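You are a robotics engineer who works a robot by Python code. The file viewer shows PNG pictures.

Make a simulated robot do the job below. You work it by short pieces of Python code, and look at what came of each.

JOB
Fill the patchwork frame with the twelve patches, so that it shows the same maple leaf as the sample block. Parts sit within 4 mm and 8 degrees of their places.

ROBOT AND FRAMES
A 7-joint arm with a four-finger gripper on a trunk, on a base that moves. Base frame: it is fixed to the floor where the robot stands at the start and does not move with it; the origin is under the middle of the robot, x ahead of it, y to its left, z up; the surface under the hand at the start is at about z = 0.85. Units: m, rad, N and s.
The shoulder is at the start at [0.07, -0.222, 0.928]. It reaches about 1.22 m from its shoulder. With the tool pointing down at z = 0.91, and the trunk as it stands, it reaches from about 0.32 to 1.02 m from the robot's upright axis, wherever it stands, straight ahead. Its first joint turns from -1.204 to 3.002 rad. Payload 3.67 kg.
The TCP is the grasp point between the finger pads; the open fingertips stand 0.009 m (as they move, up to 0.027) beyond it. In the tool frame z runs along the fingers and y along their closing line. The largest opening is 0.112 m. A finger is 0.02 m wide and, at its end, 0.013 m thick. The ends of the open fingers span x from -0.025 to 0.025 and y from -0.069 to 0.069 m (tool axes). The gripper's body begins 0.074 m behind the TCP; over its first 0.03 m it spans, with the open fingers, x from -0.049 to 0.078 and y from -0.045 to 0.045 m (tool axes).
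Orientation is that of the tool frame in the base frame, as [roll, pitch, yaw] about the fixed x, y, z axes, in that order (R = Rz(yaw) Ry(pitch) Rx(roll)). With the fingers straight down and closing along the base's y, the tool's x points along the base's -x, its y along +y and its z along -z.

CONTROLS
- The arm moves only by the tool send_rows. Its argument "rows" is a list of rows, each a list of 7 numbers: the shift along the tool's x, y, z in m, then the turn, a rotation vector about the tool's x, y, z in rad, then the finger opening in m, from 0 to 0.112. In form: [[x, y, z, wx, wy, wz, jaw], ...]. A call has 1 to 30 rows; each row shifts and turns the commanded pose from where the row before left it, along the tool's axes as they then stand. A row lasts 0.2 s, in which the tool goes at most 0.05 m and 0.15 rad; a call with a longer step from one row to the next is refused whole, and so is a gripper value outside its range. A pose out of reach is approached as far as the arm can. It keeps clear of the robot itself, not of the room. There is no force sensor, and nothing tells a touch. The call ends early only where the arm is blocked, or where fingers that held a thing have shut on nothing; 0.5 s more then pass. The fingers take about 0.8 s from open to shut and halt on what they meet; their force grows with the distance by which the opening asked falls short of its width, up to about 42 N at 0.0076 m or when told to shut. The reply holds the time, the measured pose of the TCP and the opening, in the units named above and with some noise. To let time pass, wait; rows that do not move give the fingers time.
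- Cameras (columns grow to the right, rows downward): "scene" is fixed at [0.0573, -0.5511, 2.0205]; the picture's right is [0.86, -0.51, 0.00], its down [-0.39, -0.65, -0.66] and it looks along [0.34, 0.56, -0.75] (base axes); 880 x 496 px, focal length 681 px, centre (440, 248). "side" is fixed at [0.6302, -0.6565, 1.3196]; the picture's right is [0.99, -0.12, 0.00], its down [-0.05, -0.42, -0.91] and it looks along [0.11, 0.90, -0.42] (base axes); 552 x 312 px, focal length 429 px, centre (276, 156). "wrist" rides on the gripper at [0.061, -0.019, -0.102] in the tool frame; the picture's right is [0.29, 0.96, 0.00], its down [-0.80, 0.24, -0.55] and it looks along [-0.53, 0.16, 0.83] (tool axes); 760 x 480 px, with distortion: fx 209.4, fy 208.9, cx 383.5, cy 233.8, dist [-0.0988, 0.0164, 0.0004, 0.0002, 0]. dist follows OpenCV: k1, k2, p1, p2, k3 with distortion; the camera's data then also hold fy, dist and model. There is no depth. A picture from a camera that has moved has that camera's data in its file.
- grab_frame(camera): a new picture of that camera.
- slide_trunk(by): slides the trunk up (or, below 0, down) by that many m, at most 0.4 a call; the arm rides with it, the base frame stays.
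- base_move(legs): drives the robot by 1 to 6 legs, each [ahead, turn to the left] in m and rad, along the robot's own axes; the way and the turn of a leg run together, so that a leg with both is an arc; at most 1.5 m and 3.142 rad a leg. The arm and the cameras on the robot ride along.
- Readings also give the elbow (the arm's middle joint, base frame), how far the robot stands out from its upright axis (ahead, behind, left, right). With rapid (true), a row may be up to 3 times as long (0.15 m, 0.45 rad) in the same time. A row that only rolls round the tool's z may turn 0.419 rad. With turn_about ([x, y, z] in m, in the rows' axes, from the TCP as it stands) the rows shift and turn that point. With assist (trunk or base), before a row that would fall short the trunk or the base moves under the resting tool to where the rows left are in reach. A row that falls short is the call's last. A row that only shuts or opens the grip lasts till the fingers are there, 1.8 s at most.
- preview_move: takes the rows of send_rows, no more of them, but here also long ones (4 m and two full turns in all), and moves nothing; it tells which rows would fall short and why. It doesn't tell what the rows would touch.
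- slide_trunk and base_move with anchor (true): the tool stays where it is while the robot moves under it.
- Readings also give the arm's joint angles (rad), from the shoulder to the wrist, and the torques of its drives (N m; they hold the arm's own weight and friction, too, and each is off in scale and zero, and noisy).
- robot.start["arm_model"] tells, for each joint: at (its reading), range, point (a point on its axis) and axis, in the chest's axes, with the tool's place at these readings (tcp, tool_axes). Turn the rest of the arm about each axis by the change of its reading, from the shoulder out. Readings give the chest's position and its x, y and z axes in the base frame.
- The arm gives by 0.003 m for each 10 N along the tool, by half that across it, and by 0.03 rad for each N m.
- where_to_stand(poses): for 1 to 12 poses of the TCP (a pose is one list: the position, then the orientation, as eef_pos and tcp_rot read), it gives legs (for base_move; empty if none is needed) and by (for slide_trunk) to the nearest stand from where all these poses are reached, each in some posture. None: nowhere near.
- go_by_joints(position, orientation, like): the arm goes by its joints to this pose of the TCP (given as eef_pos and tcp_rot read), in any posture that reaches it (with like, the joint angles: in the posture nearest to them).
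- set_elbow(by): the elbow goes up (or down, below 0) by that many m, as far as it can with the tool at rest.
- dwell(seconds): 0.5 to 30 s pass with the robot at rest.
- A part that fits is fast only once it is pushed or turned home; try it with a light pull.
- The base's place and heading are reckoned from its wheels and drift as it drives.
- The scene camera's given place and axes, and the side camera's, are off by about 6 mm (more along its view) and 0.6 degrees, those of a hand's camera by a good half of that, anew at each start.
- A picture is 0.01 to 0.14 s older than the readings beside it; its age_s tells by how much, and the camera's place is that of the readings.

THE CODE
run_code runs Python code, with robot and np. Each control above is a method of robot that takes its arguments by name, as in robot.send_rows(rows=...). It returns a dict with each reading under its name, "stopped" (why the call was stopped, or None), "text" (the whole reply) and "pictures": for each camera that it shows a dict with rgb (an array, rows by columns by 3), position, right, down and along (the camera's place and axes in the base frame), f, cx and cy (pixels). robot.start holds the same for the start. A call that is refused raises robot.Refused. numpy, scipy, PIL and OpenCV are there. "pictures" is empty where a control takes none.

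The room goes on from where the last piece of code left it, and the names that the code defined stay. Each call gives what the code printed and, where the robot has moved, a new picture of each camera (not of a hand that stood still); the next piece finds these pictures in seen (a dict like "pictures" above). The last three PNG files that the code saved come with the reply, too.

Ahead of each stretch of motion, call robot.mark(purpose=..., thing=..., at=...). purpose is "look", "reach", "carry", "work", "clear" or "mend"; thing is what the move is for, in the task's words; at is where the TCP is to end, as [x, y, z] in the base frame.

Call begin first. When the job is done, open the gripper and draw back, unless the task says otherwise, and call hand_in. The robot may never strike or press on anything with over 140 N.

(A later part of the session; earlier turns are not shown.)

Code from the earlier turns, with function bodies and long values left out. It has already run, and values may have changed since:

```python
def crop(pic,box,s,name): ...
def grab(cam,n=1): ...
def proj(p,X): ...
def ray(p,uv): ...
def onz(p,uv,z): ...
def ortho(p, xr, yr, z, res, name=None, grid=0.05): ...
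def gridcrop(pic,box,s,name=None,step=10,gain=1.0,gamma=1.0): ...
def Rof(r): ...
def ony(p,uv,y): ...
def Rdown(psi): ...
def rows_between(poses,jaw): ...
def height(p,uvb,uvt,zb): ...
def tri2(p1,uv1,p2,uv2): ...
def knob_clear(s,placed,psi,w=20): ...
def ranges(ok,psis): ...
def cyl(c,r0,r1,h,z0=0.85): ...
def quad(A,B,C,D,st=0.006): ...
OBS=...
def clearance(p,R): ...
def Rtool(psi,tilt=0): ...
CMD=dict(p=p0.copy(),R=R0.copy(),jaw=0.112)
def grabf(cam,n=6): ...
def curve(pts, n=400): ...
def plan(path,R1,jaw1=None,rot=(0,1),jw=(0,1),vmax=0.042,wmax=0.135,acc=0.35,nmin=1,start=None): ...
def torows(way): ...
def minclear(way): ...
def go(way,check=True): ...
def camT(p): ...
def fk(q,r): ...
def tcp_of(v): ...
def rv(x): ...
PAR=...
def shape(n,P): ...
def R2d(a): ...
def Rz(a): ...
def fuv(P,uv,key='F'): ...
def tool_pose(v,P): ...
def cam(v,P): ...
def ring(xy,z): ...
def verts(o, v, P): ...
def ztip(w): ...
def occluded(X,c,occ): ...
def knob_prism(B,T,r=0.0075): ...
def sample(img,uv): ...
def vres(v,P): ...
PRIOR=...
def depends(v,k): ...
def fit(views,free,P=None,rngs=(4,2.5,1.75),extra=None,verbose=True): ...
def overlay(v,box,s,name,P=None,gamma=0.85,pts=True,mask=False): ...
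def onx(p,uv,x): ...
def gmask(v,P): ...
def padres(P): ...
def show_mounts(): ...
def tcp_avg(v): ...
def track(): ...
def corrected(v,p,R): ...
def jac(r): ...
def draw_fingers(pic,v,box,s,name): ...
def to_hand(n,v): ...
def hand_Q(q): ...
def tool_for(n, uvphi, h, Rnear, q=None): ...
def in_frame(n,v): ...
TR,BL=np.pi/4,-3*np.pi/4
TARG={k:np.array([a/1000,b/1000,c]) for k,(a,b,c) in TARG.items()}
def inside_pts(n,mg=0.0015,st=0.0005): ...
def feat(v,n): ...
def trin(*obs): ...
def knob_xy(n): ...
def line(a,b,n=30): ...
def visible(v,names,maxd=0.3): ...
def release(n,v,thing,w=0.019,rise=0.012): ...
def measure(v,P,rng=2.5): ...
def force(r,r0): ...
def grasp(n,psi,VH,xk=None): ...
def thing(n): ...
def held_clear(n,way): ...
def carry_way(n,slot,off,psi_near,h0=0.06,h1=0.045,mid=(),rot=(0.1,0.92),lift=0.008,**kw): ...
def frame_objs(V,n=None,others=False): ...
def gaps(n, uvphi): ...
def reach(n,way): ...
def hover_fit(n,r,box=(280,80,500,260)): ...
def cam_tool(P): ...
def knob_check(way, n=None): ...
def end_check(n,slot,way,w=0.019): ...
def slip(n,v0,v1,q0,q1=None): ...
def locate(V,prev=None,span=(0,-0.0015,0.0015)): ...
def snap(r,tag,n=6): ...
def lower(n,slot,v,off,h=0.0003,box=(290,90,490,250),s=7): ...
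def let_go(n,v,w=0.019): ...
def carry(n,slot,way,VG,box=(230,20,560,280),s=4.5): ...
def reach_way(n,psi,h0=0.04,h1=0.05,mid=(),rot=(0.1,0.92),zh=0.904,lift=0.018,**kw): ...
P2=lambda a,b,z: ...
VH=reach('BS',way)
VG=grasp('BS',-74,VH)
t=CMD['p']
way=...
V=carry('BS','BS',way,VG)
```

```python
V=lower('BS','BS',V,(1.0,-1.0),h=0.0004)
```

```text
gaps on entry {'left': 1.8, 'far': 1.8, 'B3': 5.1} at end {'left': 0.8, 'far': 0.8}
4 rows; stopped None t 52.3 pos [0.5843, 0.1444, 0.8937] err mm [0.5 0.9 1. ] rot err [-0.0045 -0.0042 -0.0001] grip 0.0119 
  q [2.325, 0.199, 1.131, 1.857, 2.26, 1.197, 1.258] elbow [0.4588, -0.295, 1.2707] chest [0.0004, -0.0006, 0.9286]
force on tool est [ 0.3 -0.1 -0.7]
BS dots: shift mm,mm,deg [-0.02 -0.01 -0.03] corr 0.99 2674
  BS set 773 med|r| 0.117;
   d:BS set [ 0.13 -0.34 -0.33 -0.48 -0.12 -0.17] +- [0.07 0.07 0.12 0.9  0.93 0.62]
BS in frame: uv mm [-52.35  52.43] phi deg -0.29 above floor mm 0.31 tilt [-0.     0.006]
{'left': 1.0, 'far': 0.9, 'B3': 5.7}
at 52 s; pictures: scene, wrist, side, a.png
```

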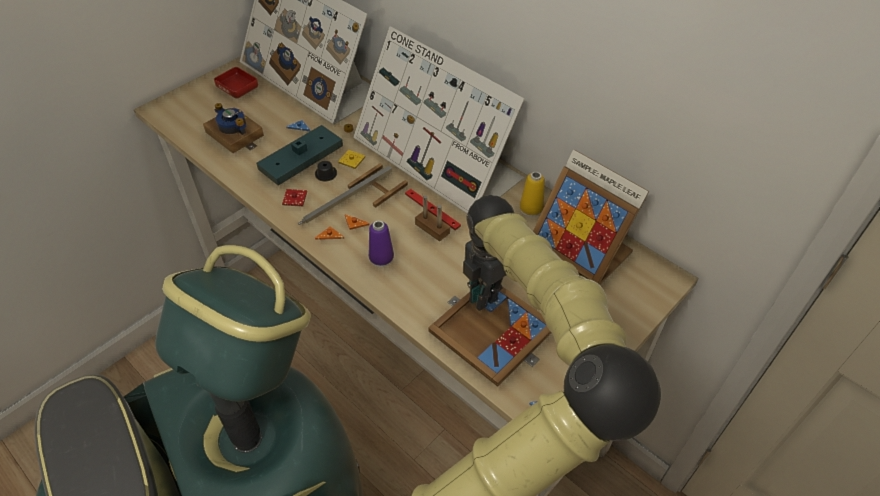

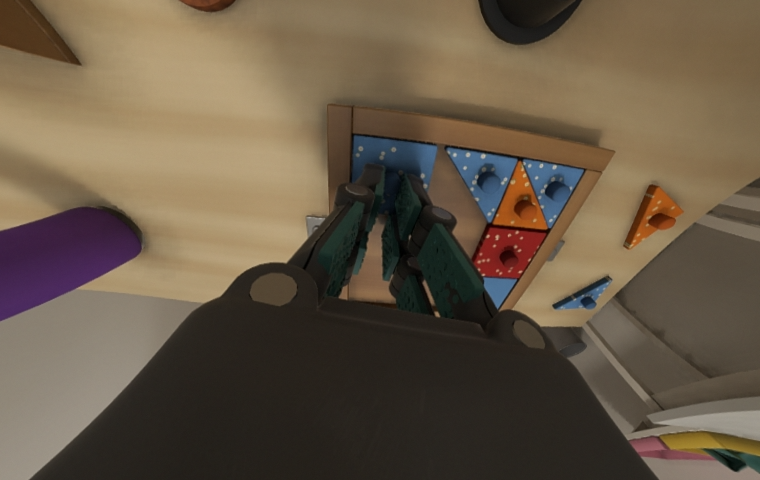

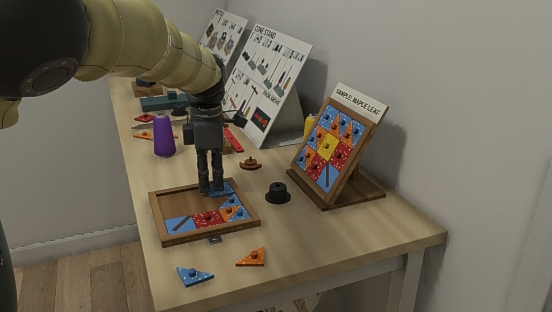

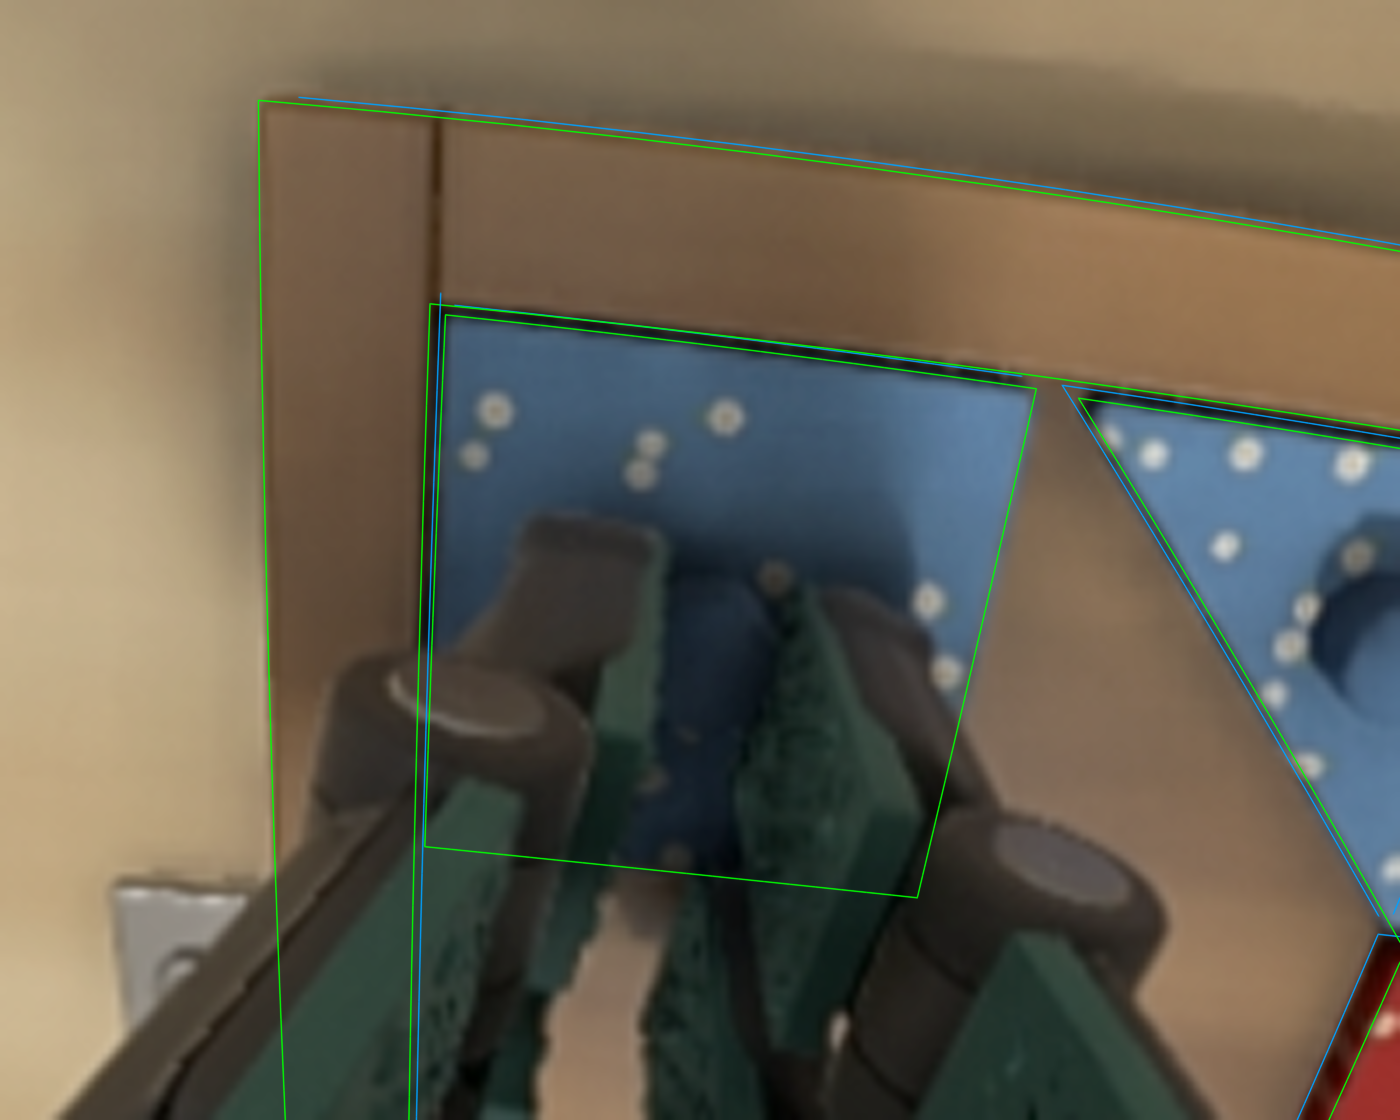

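```python
V=let_go('BS',V)
def hover_fit(n,r,box=(280,80,500,260)):
    V=snap(r,n+' hover'); V['objs']=[n]; V['skip']=[]
    PRIOR['d:'+n+' hover']=PRIOR['d:'+n+' grip']=(np.zeros(6),np.r_[0.0004,0.0004,0.0002,[0.0012]*3])
    fit([V],[n],rngs=(5,3,1.75),verbose=False)
    fit([V],[n,'d:'+V['tag']],rngs=(2,1.75))
    overlay(V,box,6,'a.png'); return V
way=reach_way('O1',20,h0=0.025,h1=0.04,vmax=0.04)
VH=reach('O1',way)
```

```text
BS in frame: uv mm [-52.35  52.43] phi deg -0.29 above floor mm 0.31 tilt [-0.     0.006]
1 rows; stopped None t 53.1 pos [0.5846, 0.1443, 0.8939] err mm [0.8 0.8 0.7] rot err [-0.0045 -0.0042 -0.0001] grip 0.0191 
  q [2.327, 0.201, 1.133, 1.857, 2.262, 1.197, 1.258] elbow [0.457, -0.2935, 1.2695] chest [0.0004, -0.0006, 0.9286]
force on tool est [0.6 0.1 0.2]
  BS off 769 med|r| 0.124;
   d:BS off [ 0.42 -0.29 -0.06 -0.58 -0.14 -0.22] +- [0.07 0.07 0.12 0.9  0.94 0.61]
BS in frame: uv mm [-52.12  52.52] phi deg -0.26 above floor mm 0.97 tilt [-0.     0.006]
BS dots: shift mm,mm,deg [-0.14 -0.34 -0.  ] corr 0.95 2543
BS in frame: uv mm [-52.48  52.44] phi deg -0.26 above floor mm -0.0 tilt [-0.     0.006]
{'left': 0.8, 'far': 0.9, 'B3': 5.9}
10 rows, clearance (np.float64(80.7), 'cap1') top z 0.932 at grasp (np.float64(0.14877118145186954), 'cap1')
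knobs: fingers 2.7 BS@f held 9000 None
10 rows; stopped None t 55.6 pos [0.6444, -0.0898, 0.9035] err mm [ 1.  -0.2  0.2] rot err [-0.0002 -0.0011 -0.0031] grip 0.0266 
  q [2.325, 0.616, 1.044, 1.953, 2.121, 1.339, 0.763] elbow [0.4036, -0.4959, 1.22] chest [0.0003, -0.0008, 0.9286]
  O1 hover 101 med|r| 0.239;
   O1 [ 659.69  -82.54 -884.81] +- [0.42 0.43 5.42]
   d:O1 hover [-0.   -0.   -0.09  0.04  0.03 -0.  ] +- [0.4 0.4 0.2 1.2 1.2 1.2]
at 56 s; pictures: scene, wrist, side, a.png
```

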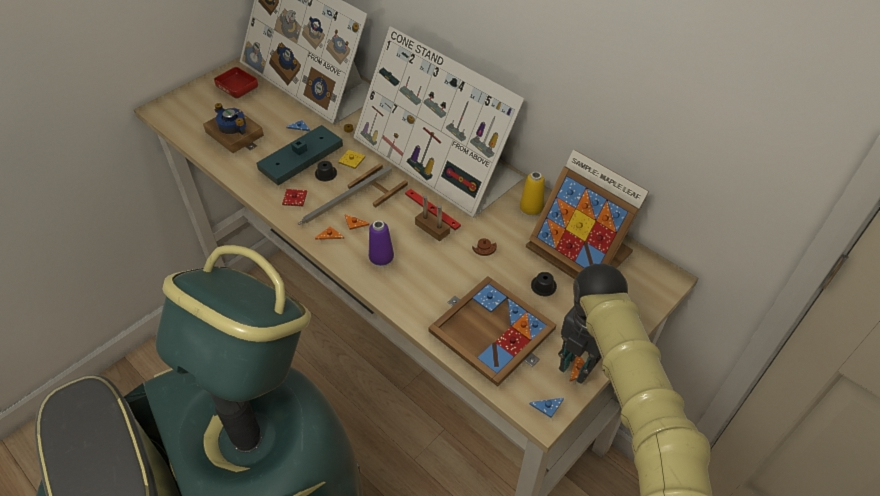

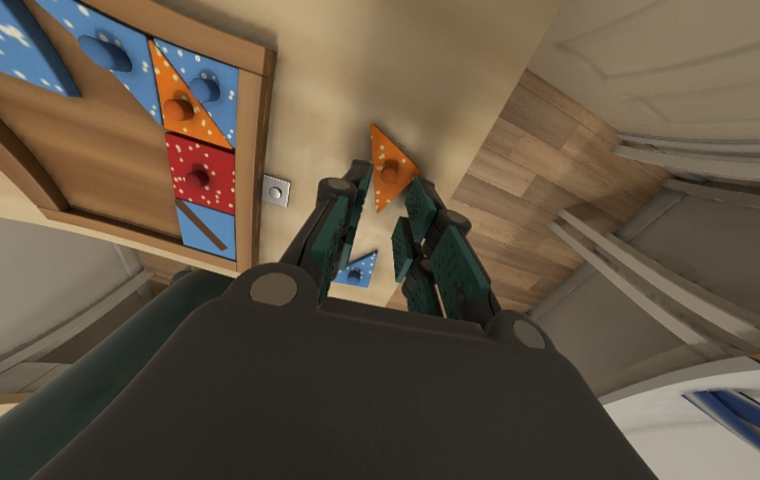

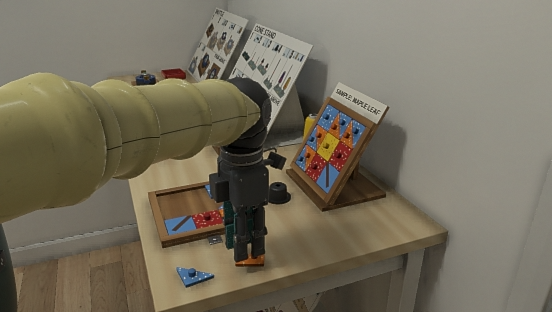

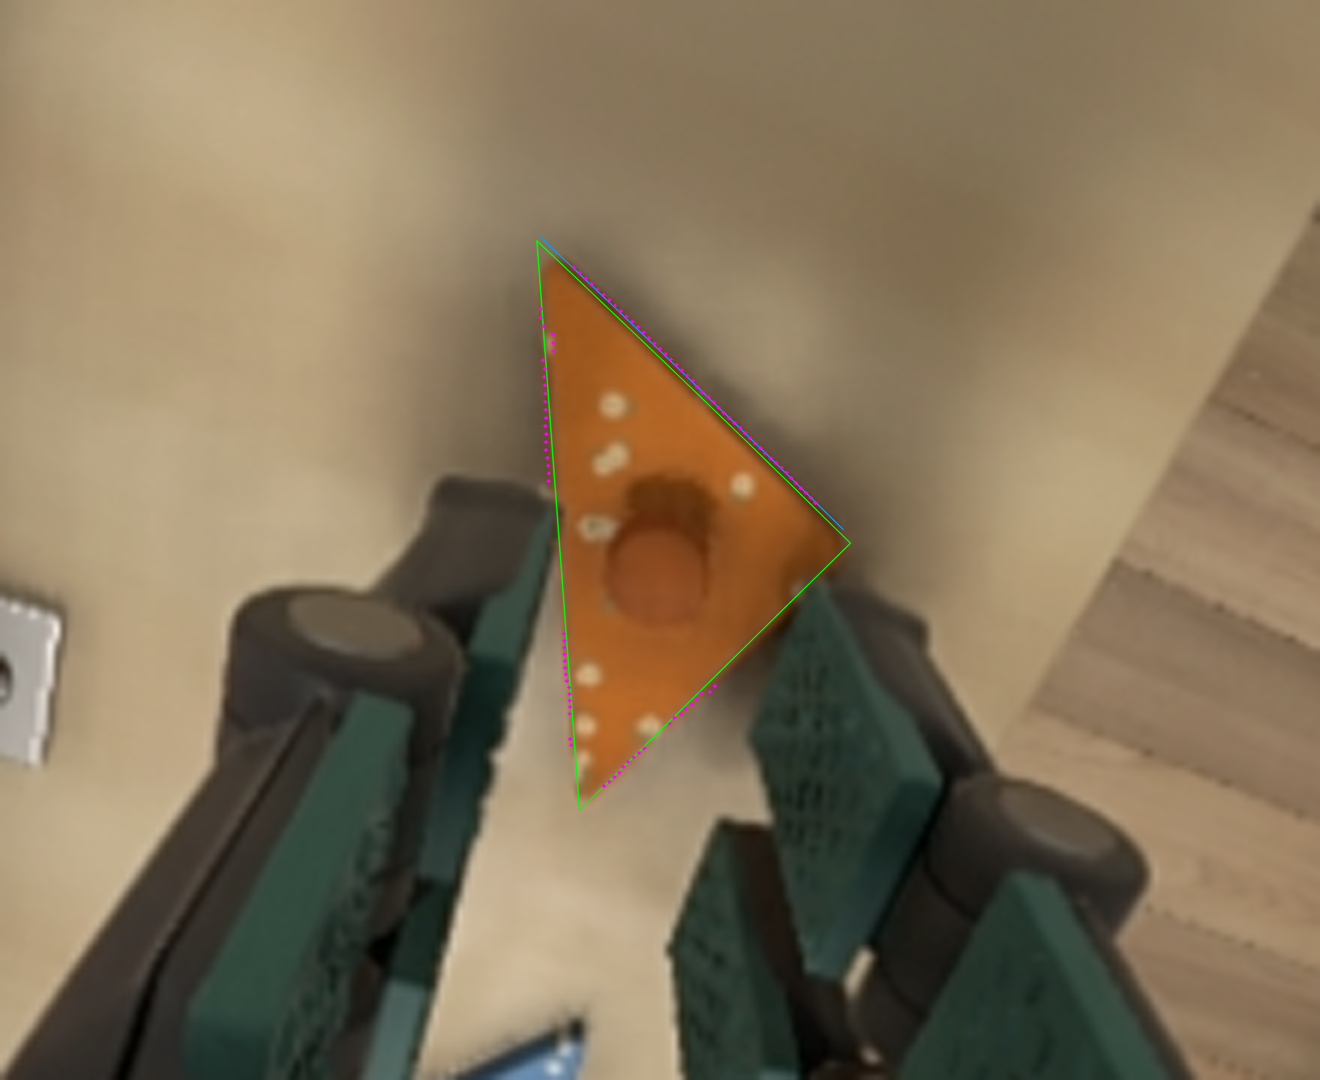

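```python
def grip_ok(n,VG):
    d=VG['q_edges']-VG['q_dots']; assert 0.0105<VG['r']['grip_width']<0.0128 and np.abs(d[:2]).max()<0.0007 and abs(d[3])<0.02,d
    PAR[n+'@h']=(VG['q_edges']+VG['q_dots'])/2; overlay(VG,(310,100,470,240),6,'b.png')
VG=grasp('O1',20,VH); grip_ok('O1',VG)
TARG['Oml']=np.array([-0.0437,0.0095,TR])
way=carry_way('O1','Oml',(0.3,-1.4),42,h0=0.055,h1=0.04)
end_check('O1','Oml',way)
V=carry('O1','Oml',way,VG)
```

```text
move [  0.2   0.3 -18.3]
4 rows; stopped None t 57.5 pos [0.6437, -0.0889, 0.8855] err mm [0.1 0.3 0.5] rot err [ 0.0001 -0.0008  0.0029] grip 0.0121 
  q [2.307, 0.614, 1.031, 1.967, 2.1, 1.314, 0.763] elbow [0.4124, -0.4961, 1.2135] chest [0.0003, -0.0008, 0.9286]
force on tool est [0.2 0.2 0.1]
expected [   16.85     0.1     31.05 -1240.07     0.19     0.24]
  O1 grip 72 med|r| 0.089;
   O1@h [   16.21     0.06    31.04 -1238.       0.16     0.21] +- [0.13 0.1  0.2  4.47 3.55 2.51]
   d:O1 grip [-0.    0.   -0.01  0.01 -0.    0.  ] +- [0.4 0.4 0.2 1.2 1.2 1.2]
O1 dots: shift mm,mm,deg [-0.05  0.01  0.22] corr 0.95 932
10 rows; psi 41.5 clear (np.float64(108.2), 'cap1') held (np.float64(97.9), 'cap1') top z 0.937
knobs: fingers 27.7 BS@f held 20.4 BS@f
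10 rows; stopped None t 59.9 pos [0.5472, 0.1148, 0.9101] err mm [-0.5  1.   0. ] rot err [-0.0029  0.0011  0.002 ] grip 0.0121 
  q [2.293, 0.298, 1.236, 1.958, 2.199, 1.272, 0.716] elbow [0.4556, -0.3398, 1.2563] chest [0.0003, -0.0007, 0.9289]
O1 dots: shift mm,mm,deg [0.03 0.06 0.19] corr 0.97 928
  O1 over 984 med|r| 0.201;
   d:O1 over [ 0.74 -0.03 -0.38 -1.31 -0.44 -0.37] +- [0.07 0.08 0.08 0.9  0.84 0.6 ]
  O1 over 981 med|r| 0.098;
   d:O1 over [ 0.63 -0.2  -0.47 -1.43 -0.76  0.5 ] +- [0.09 0.09 0.09 0.91 0.88 0.69]
   R1@f [52.55 -0.28 -0.84] +- [0.14 0.12 4.13]
   B1@f [ 61.8   61.13 786.97] +- [0.13 0.1  3.68]
   O2@f [   44.6     44.23 -2347.36] +- [0.11 0.1  3.52]
   B3@f [ 10.09  60.34 778.55] +- [0.11 0.09 3.22]
   BS@f [-52.33  52.12  -5.42] +- [0.08 0.08 2.63]
O1 in frame: uv mm [-43.28   7.69] phi deg 45.1 above floor mm 16.16 tilt [0.    0.004]
{'left': 4.0, 'BS': 2.4}
at 60 s; pictures: scene, wrist, side, b.png, a.png
```

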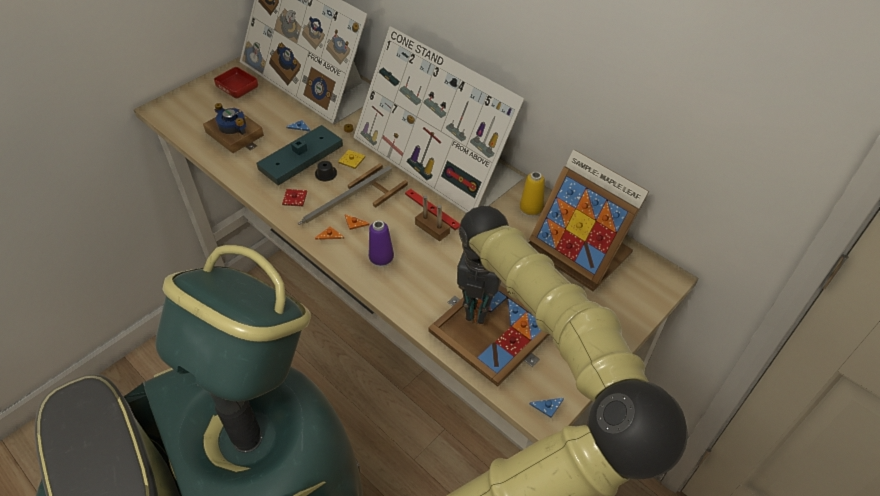

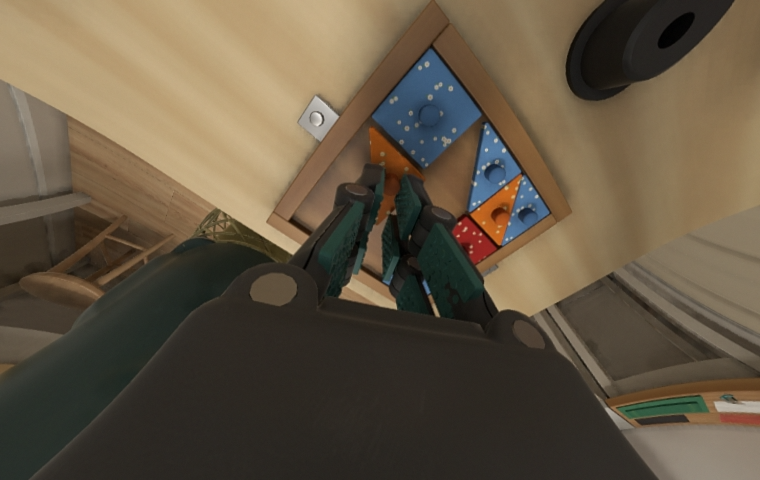

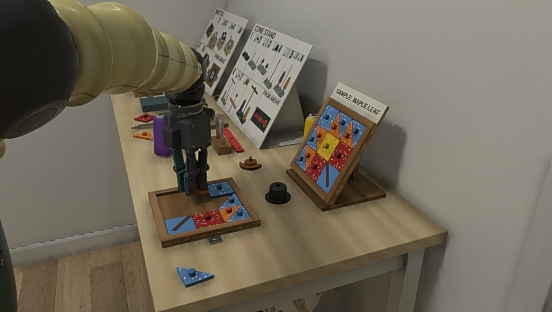

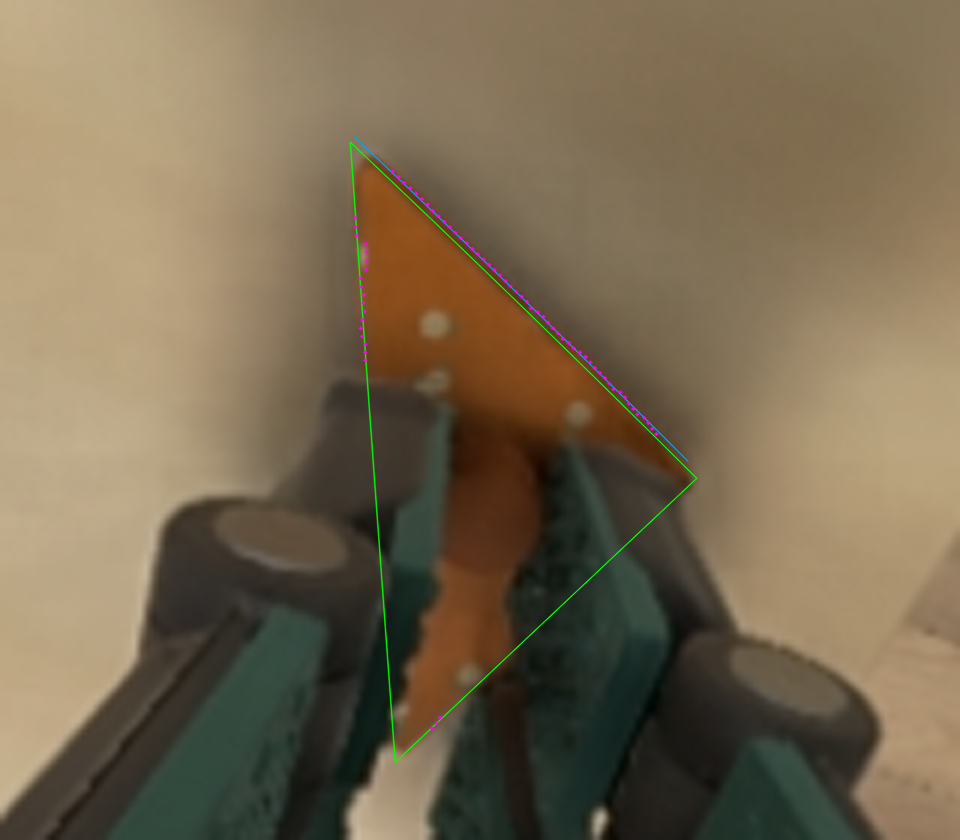

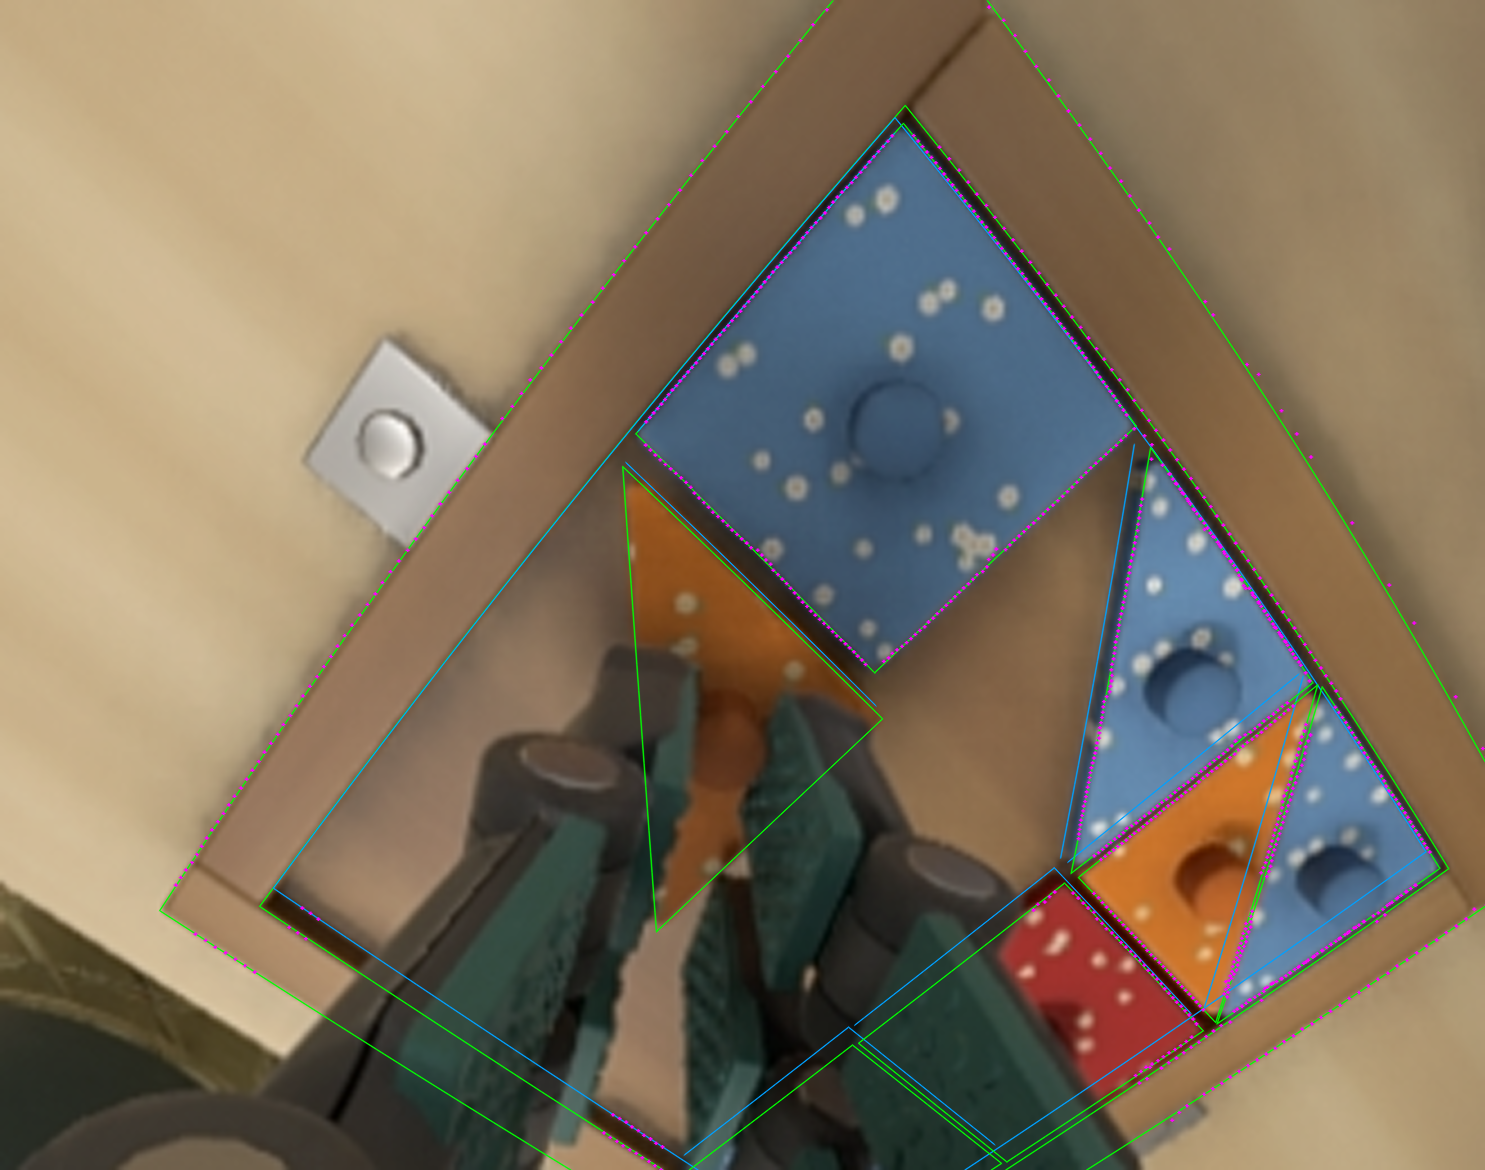

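```python
TARG['Oml']=np.array([-0.0436,0.0093,TR])
V=lower('O1','Oml',V,(0.2,-1.3),h=0.0004)
```

```text
gaps on entry {'left': 3.9, 'BS': 2.1} at end {'left': 3.7, 'BS': 0.8}
4 rows; stopped None t 61.2 pos [0.5505, 0.1158, 0.8953] err mm [1.3 1.4 1. ] rot err [ 0.0006 -0.0025  0.0048] grip 0.0121 
  q [2.279, 0.295, 1.22, 1.97, 2.175, 1.243, 0.726] elbow [0.4604, -0.3395, 1.2495] chest [0.0003, -0.0006, 0.9289]
force on tool est [1.  0.5 1.1]
O1 dots: shift mm,mm,deg [-0.01 -0.01 -0.01] corr 0.99 928
  O1 set 966 med|r| 0.1;
   d:O1 set [-0.35 -0.49 -0.89 -0.71 -0.5   0.28] +- [0.06 0.06 0.07 0.85 0.77 0.51]
O1 in frame: uv mm [-43.94   9.35] phi deg 45.09 above floor mm 0.33 tilt [-0.004 -0.004]
{'left': 3.4, 'BS': 0.7}
at 61 s; pictures: scene, wrist, side, a.png
```

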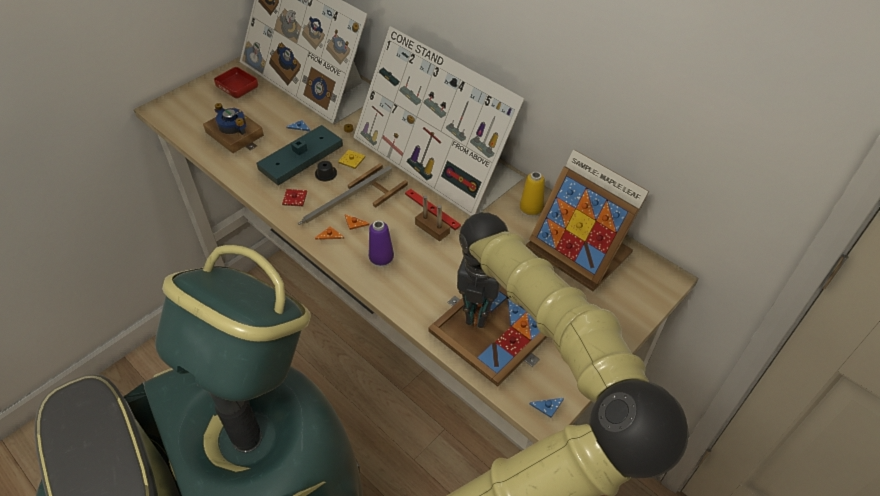

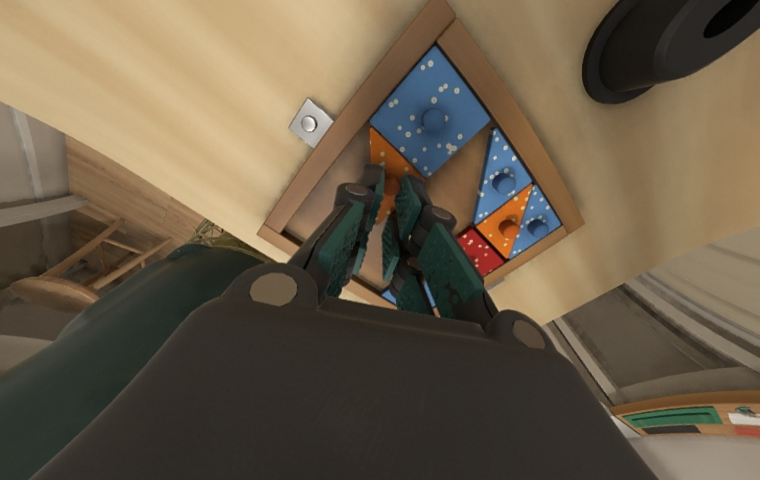

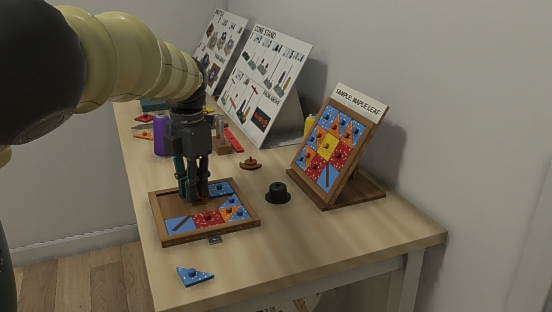

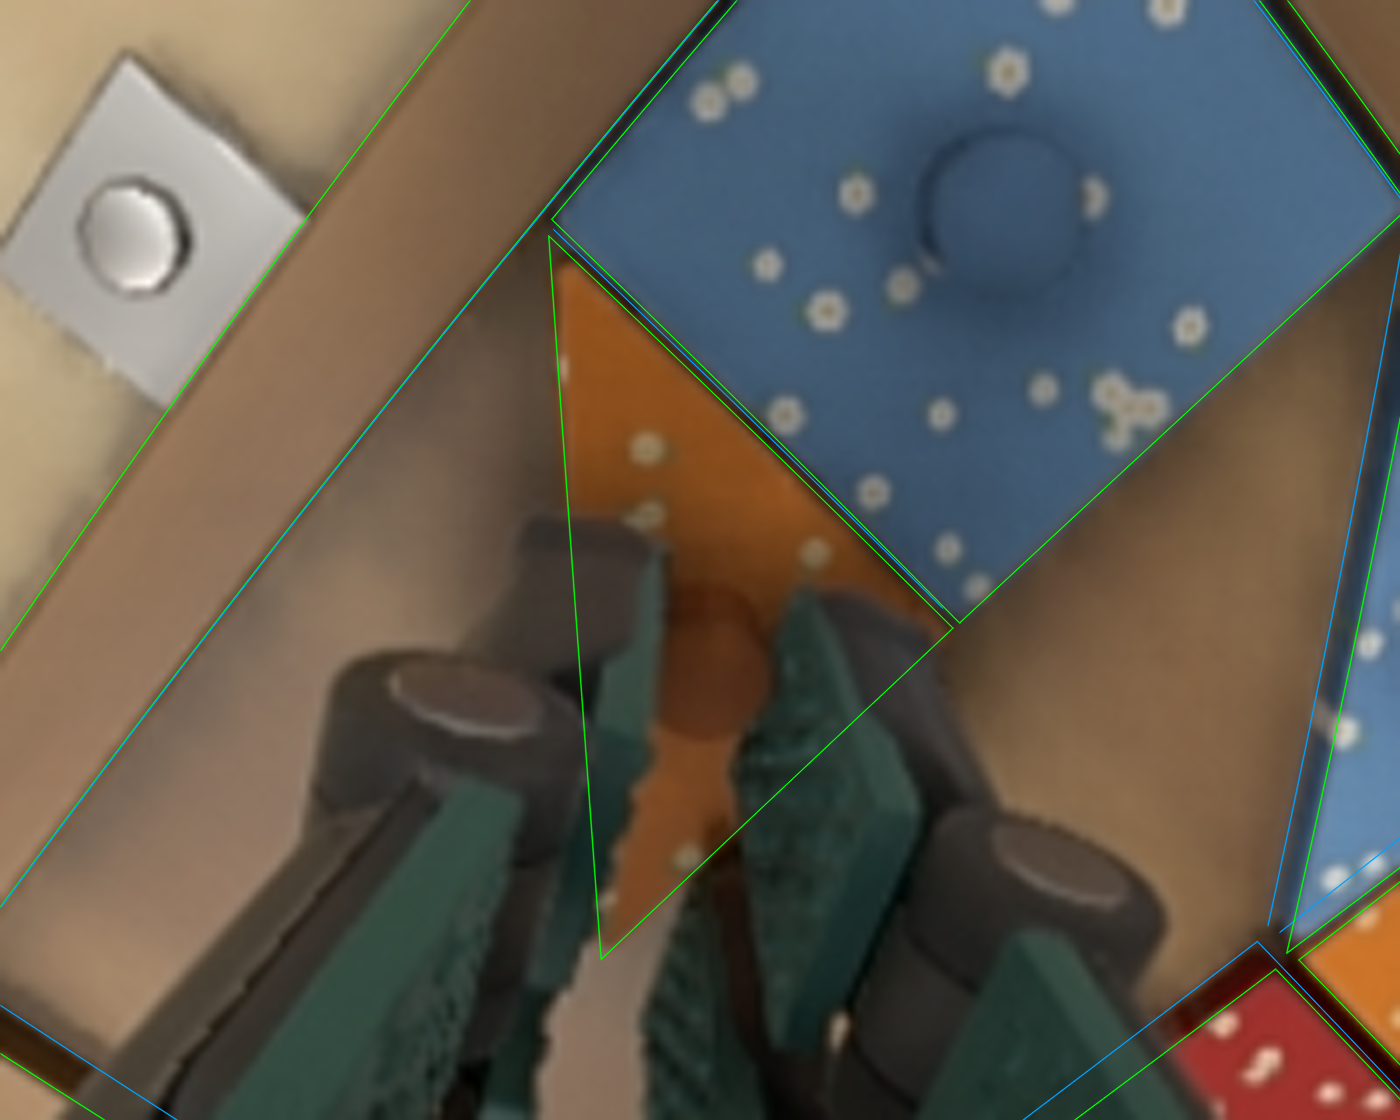

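```python
V=let_go('O1',V)
ZG=PAR['zt'][0]+PAR['th'][0]+0.0309
way=reach_way('B2',72,h0=0.025,h1=0.04,vmax=0.04)
VH=reach('B2',way)
```

```text
O1 in frame: uv mm [-43.94   9.35] phi deg 45.09 above floor mm 0.33 tilt [-0.004 -0.004]
1 rows; stopped None t 62.1 pos [0.5502, 0.116, 0.8957] err mm [1.  1.6 0.9] rot err [ 0.0006 -0.0025  0.0048] grip 0.0192 
  q [2.279, 0.297, 1.222, 1.97, 2.176, 1.244, 0.726] elbow [0.4604, -0.3395, 1.2495] chest [0.0004, -0.0006, 0.9289]
force on tool est [-0.4 -0.3 -0.8]
  O1 off 965 med|r| 0.095;
   d:O1 off [ 0.33 -0.37 -0.62 -0.15 -1.21 -0.2 ] +- [0.06 0.06 0.07 0.87 0.74 0.51]
O1 in frame: uv mm [-43.83   9.9 ] phi deg 45.1 above floor mm 1.17 tilt [-0.003 -0.004]
O1 dots: shift mm,mm,deg [ 0.17 -0.53 -0.75] corr 0.96 925
O1 in frame: uv mm [-44.39   9.83] phi deg 44.35 above floor mm 0.0 tilt [-0.003 -0.004]
{'left': 3.1, 'BS': 0.2}
10 rows, clearance (np.float64(107.4), 'cap1') top z 0.932 at grasp (np.float64(0.21844392240643107), 'cap1')
knobs: fingers 2.9 O1@f held 9000 None
10 rows; stopped None t 64.7 pos [0.5519, -0.1325, 0.9028] err mm [-0.   1.3 -0.5] rot err [-0.0017  0.0012  0.0024] grip 0.0262 
  q [2.26, 0.815, 1.223, 2.176, 2.049, 1.466, -0.005] elbow [0.3691, -0.5762, 1.1588] chest [0.0007, -0.0009, 0.9265]
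  B2 hover 91 med|r| 0.077;
   B2 [  557.53  -117.2  -1960.92] +- [0.42 0.42 4.05]
   d:B2 hover [ 0.    0.    0.05  0.02 -0.02 -0.  ] +- [0.4  0.4  0.19 1.2  1.2  1.2 ]
at 65 s; pictures: scene, wrist, side, a.png
```

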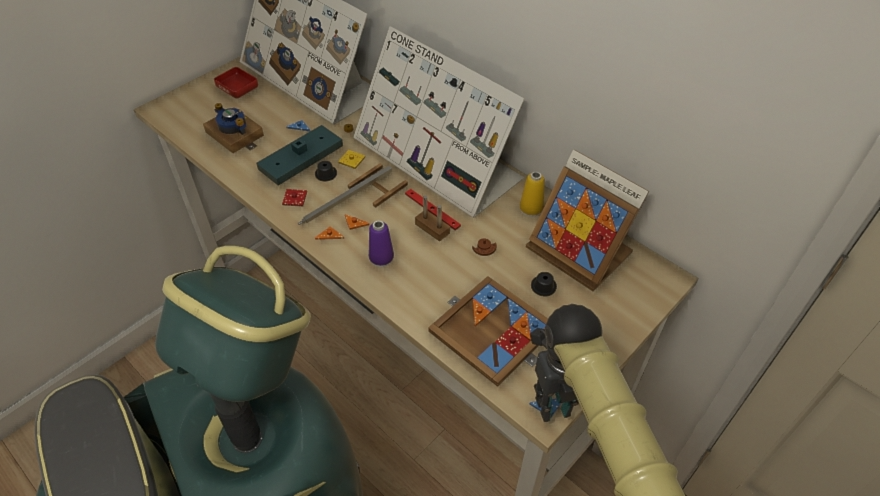

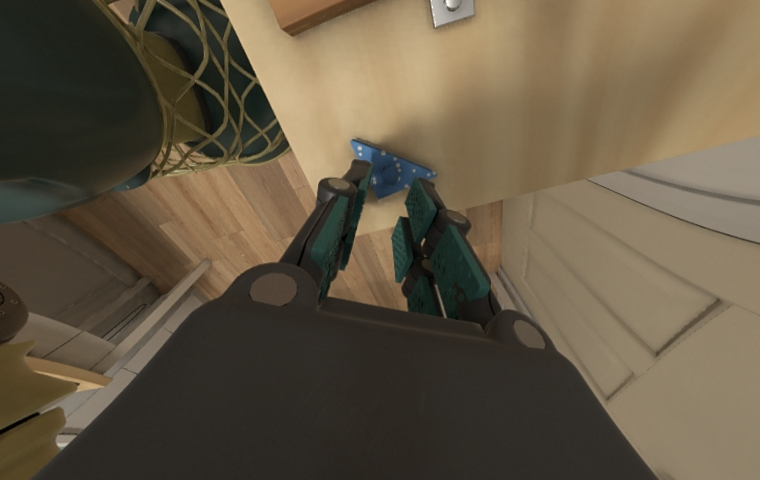

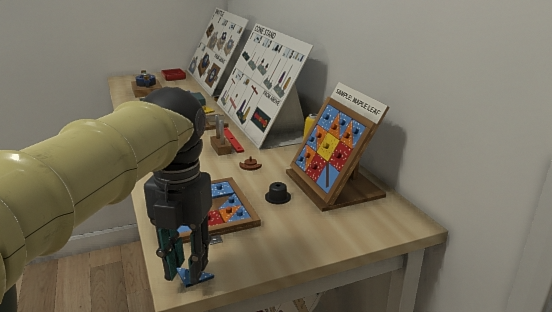

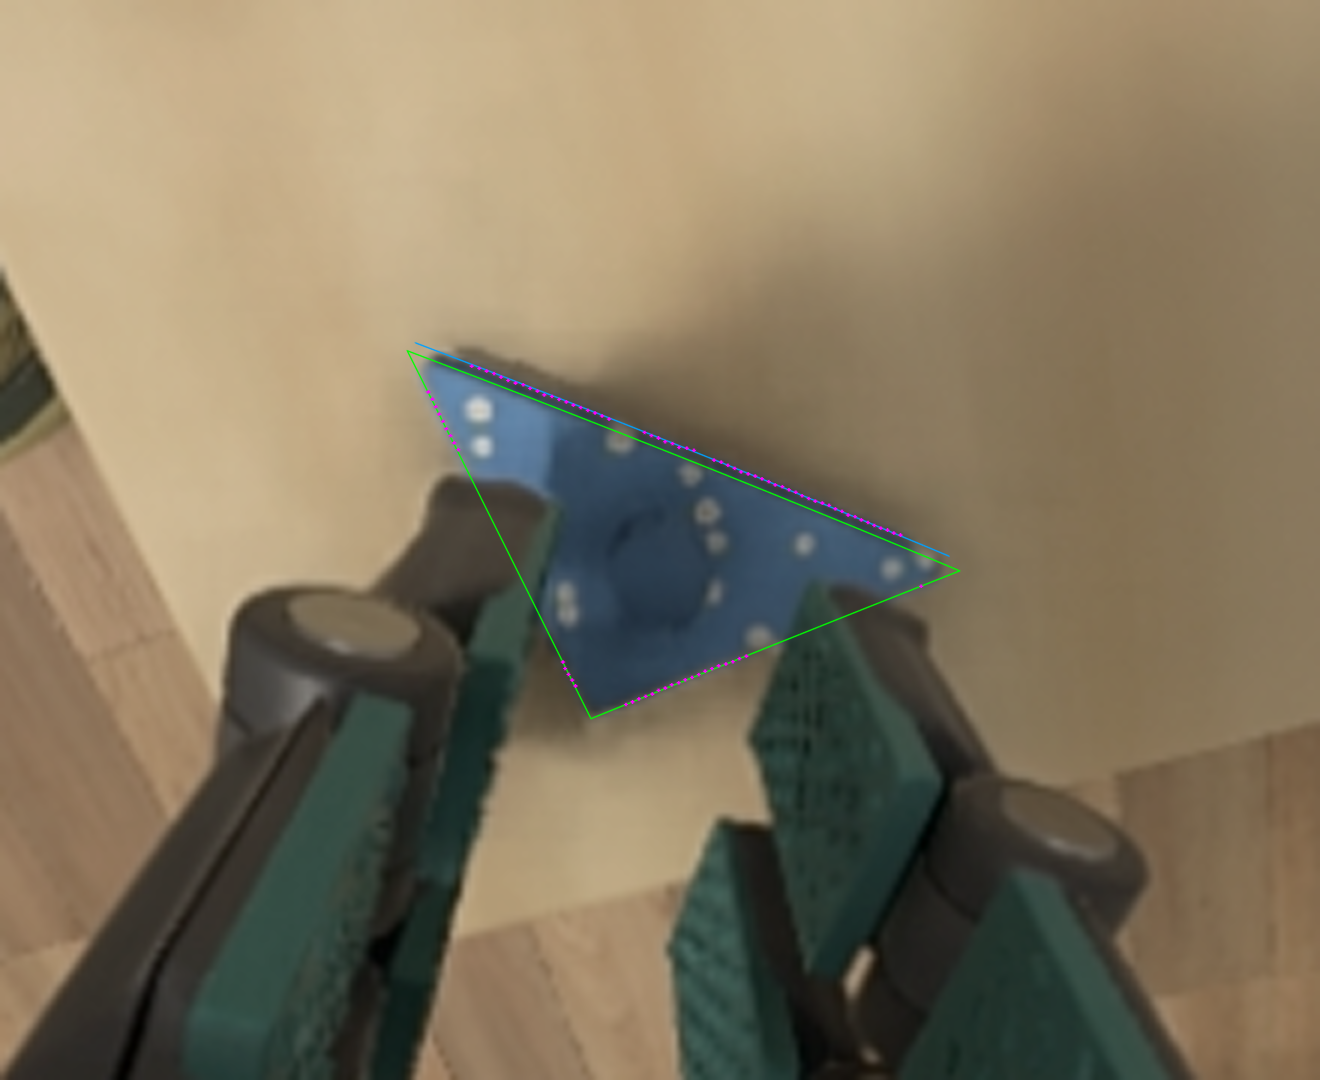

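```python
VG=grasp('B2',72,VH); grip_ok('B2',VG)
TARG['Bml']=np.array([-0.0611,-0.0083,BL])
way=carry_way('B2','Bml',(0.8,-2.0),-25,h0=0.055,h1=0.04,rot=(0.06,0.94))
end_check('B2','Bml',way)
V=carry('B2','Bml',way,VG)
```

```text
move [ -0.2  -0.  -18. ]
4 rows; stopped None t 66.9 pos [0.5527, -0.1331, 0.8866] err mm [1.  0.7 1.3] rot err [ 0.004  -0.0009 -0.0013] grip 0.0123 
  q [2.244, 0.82, 1.206, 2.194, 2.021, 1.438, 0.003] elbow [0.3765, -0.5798, 1.155] chest [0.0007, -0.0012, 0.9265]
force on tool est [ 0.6 -0.3  0.4]
expected [  16.39    0.1    31.54 3067.26    0.73   -5.07]
  B2 grip 94 med|r| 0.058;
   B2@h [  16.17    0.22   31.55 3071.1     0.8    -5.42] +- [0.09 0.14 0.19 3.78 2.34 3.61]
   d:B2 grip [-0.   -0.    0.01  0.03 -0.03  0.  ] +- [0.4  0.4  0.19 1.2  1.2  1.2 ]
B2 dots: shift mm,mm,deg [ 0.13 -0.27 -0.21] corr 0.97 263
17 rows; psi -25.2 clear (np.float64(138.8), 'shut') held (np.float64(129.3), 'shut') top z 0.938
knobs: fingers 10.8 O1@f held 6.9 O1@f
17 rows; stopped None t 70.7 pos [0.5233, 0.1441, 0.9115] err mm [0.5 1.3 1. ] rot err [-0.0018 -0.0042  0.0047] grip 0.0123 
  q [2.478, 0.173, 1.087, 1.965, 2.382, 1.105, 1.792] elbow [0.4018, -0.28, 1.3266] chest [-0.0002, -0.0001, 0.9281]
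B2 dots: shift mm,mm,deg [ 0.02 -0.01  0.06] corr 0.95 294
  B2 over 1341 med|r| 0.154;
   d:B2 over [ 0.37 -0.06 -0.79  0.51 -0.02 -0.01] +- [0.06 0.07 0.09 0.71 0.72 0.38]
  B2 over 1342 med|r| 0.108;
   d:B2 over [ 0.38 -0.08 -0.76  0.58  0.1   0.35] +- [0.08 0.09 0.09 0.78 0.86 0.51]
   R1@f [52.61 -0.3  -0.52] +- [0.07 0.08 2.83]
   B1@f [ 61.78  61.19 787.3 ] +- [0.13 0.11 4.08]
   O2@f [   44.49    44.36 -2346.93] +- [0.08 0.08 2.88]
   B3@f [ 10.16  60.29 778.29] +- [0.09 0.11 2.73]
   BS@f [-52.38  52.12  -6.73] +- [0.08 0.06 2.45]
   O1@f [-44.1    9.61 775.38] +- [0.09 0.1  3.52]
B2 in frame: uv mm [-60.89  -9.63] phi deg -134.73 above floor mm 16.42 tilt [-0.003  0.001]
{'left': 1.1, 'BS': 5.3, 'O1': 1.5}
at 71 s; pictures: scene, wrist, side, b.png, a.png
```

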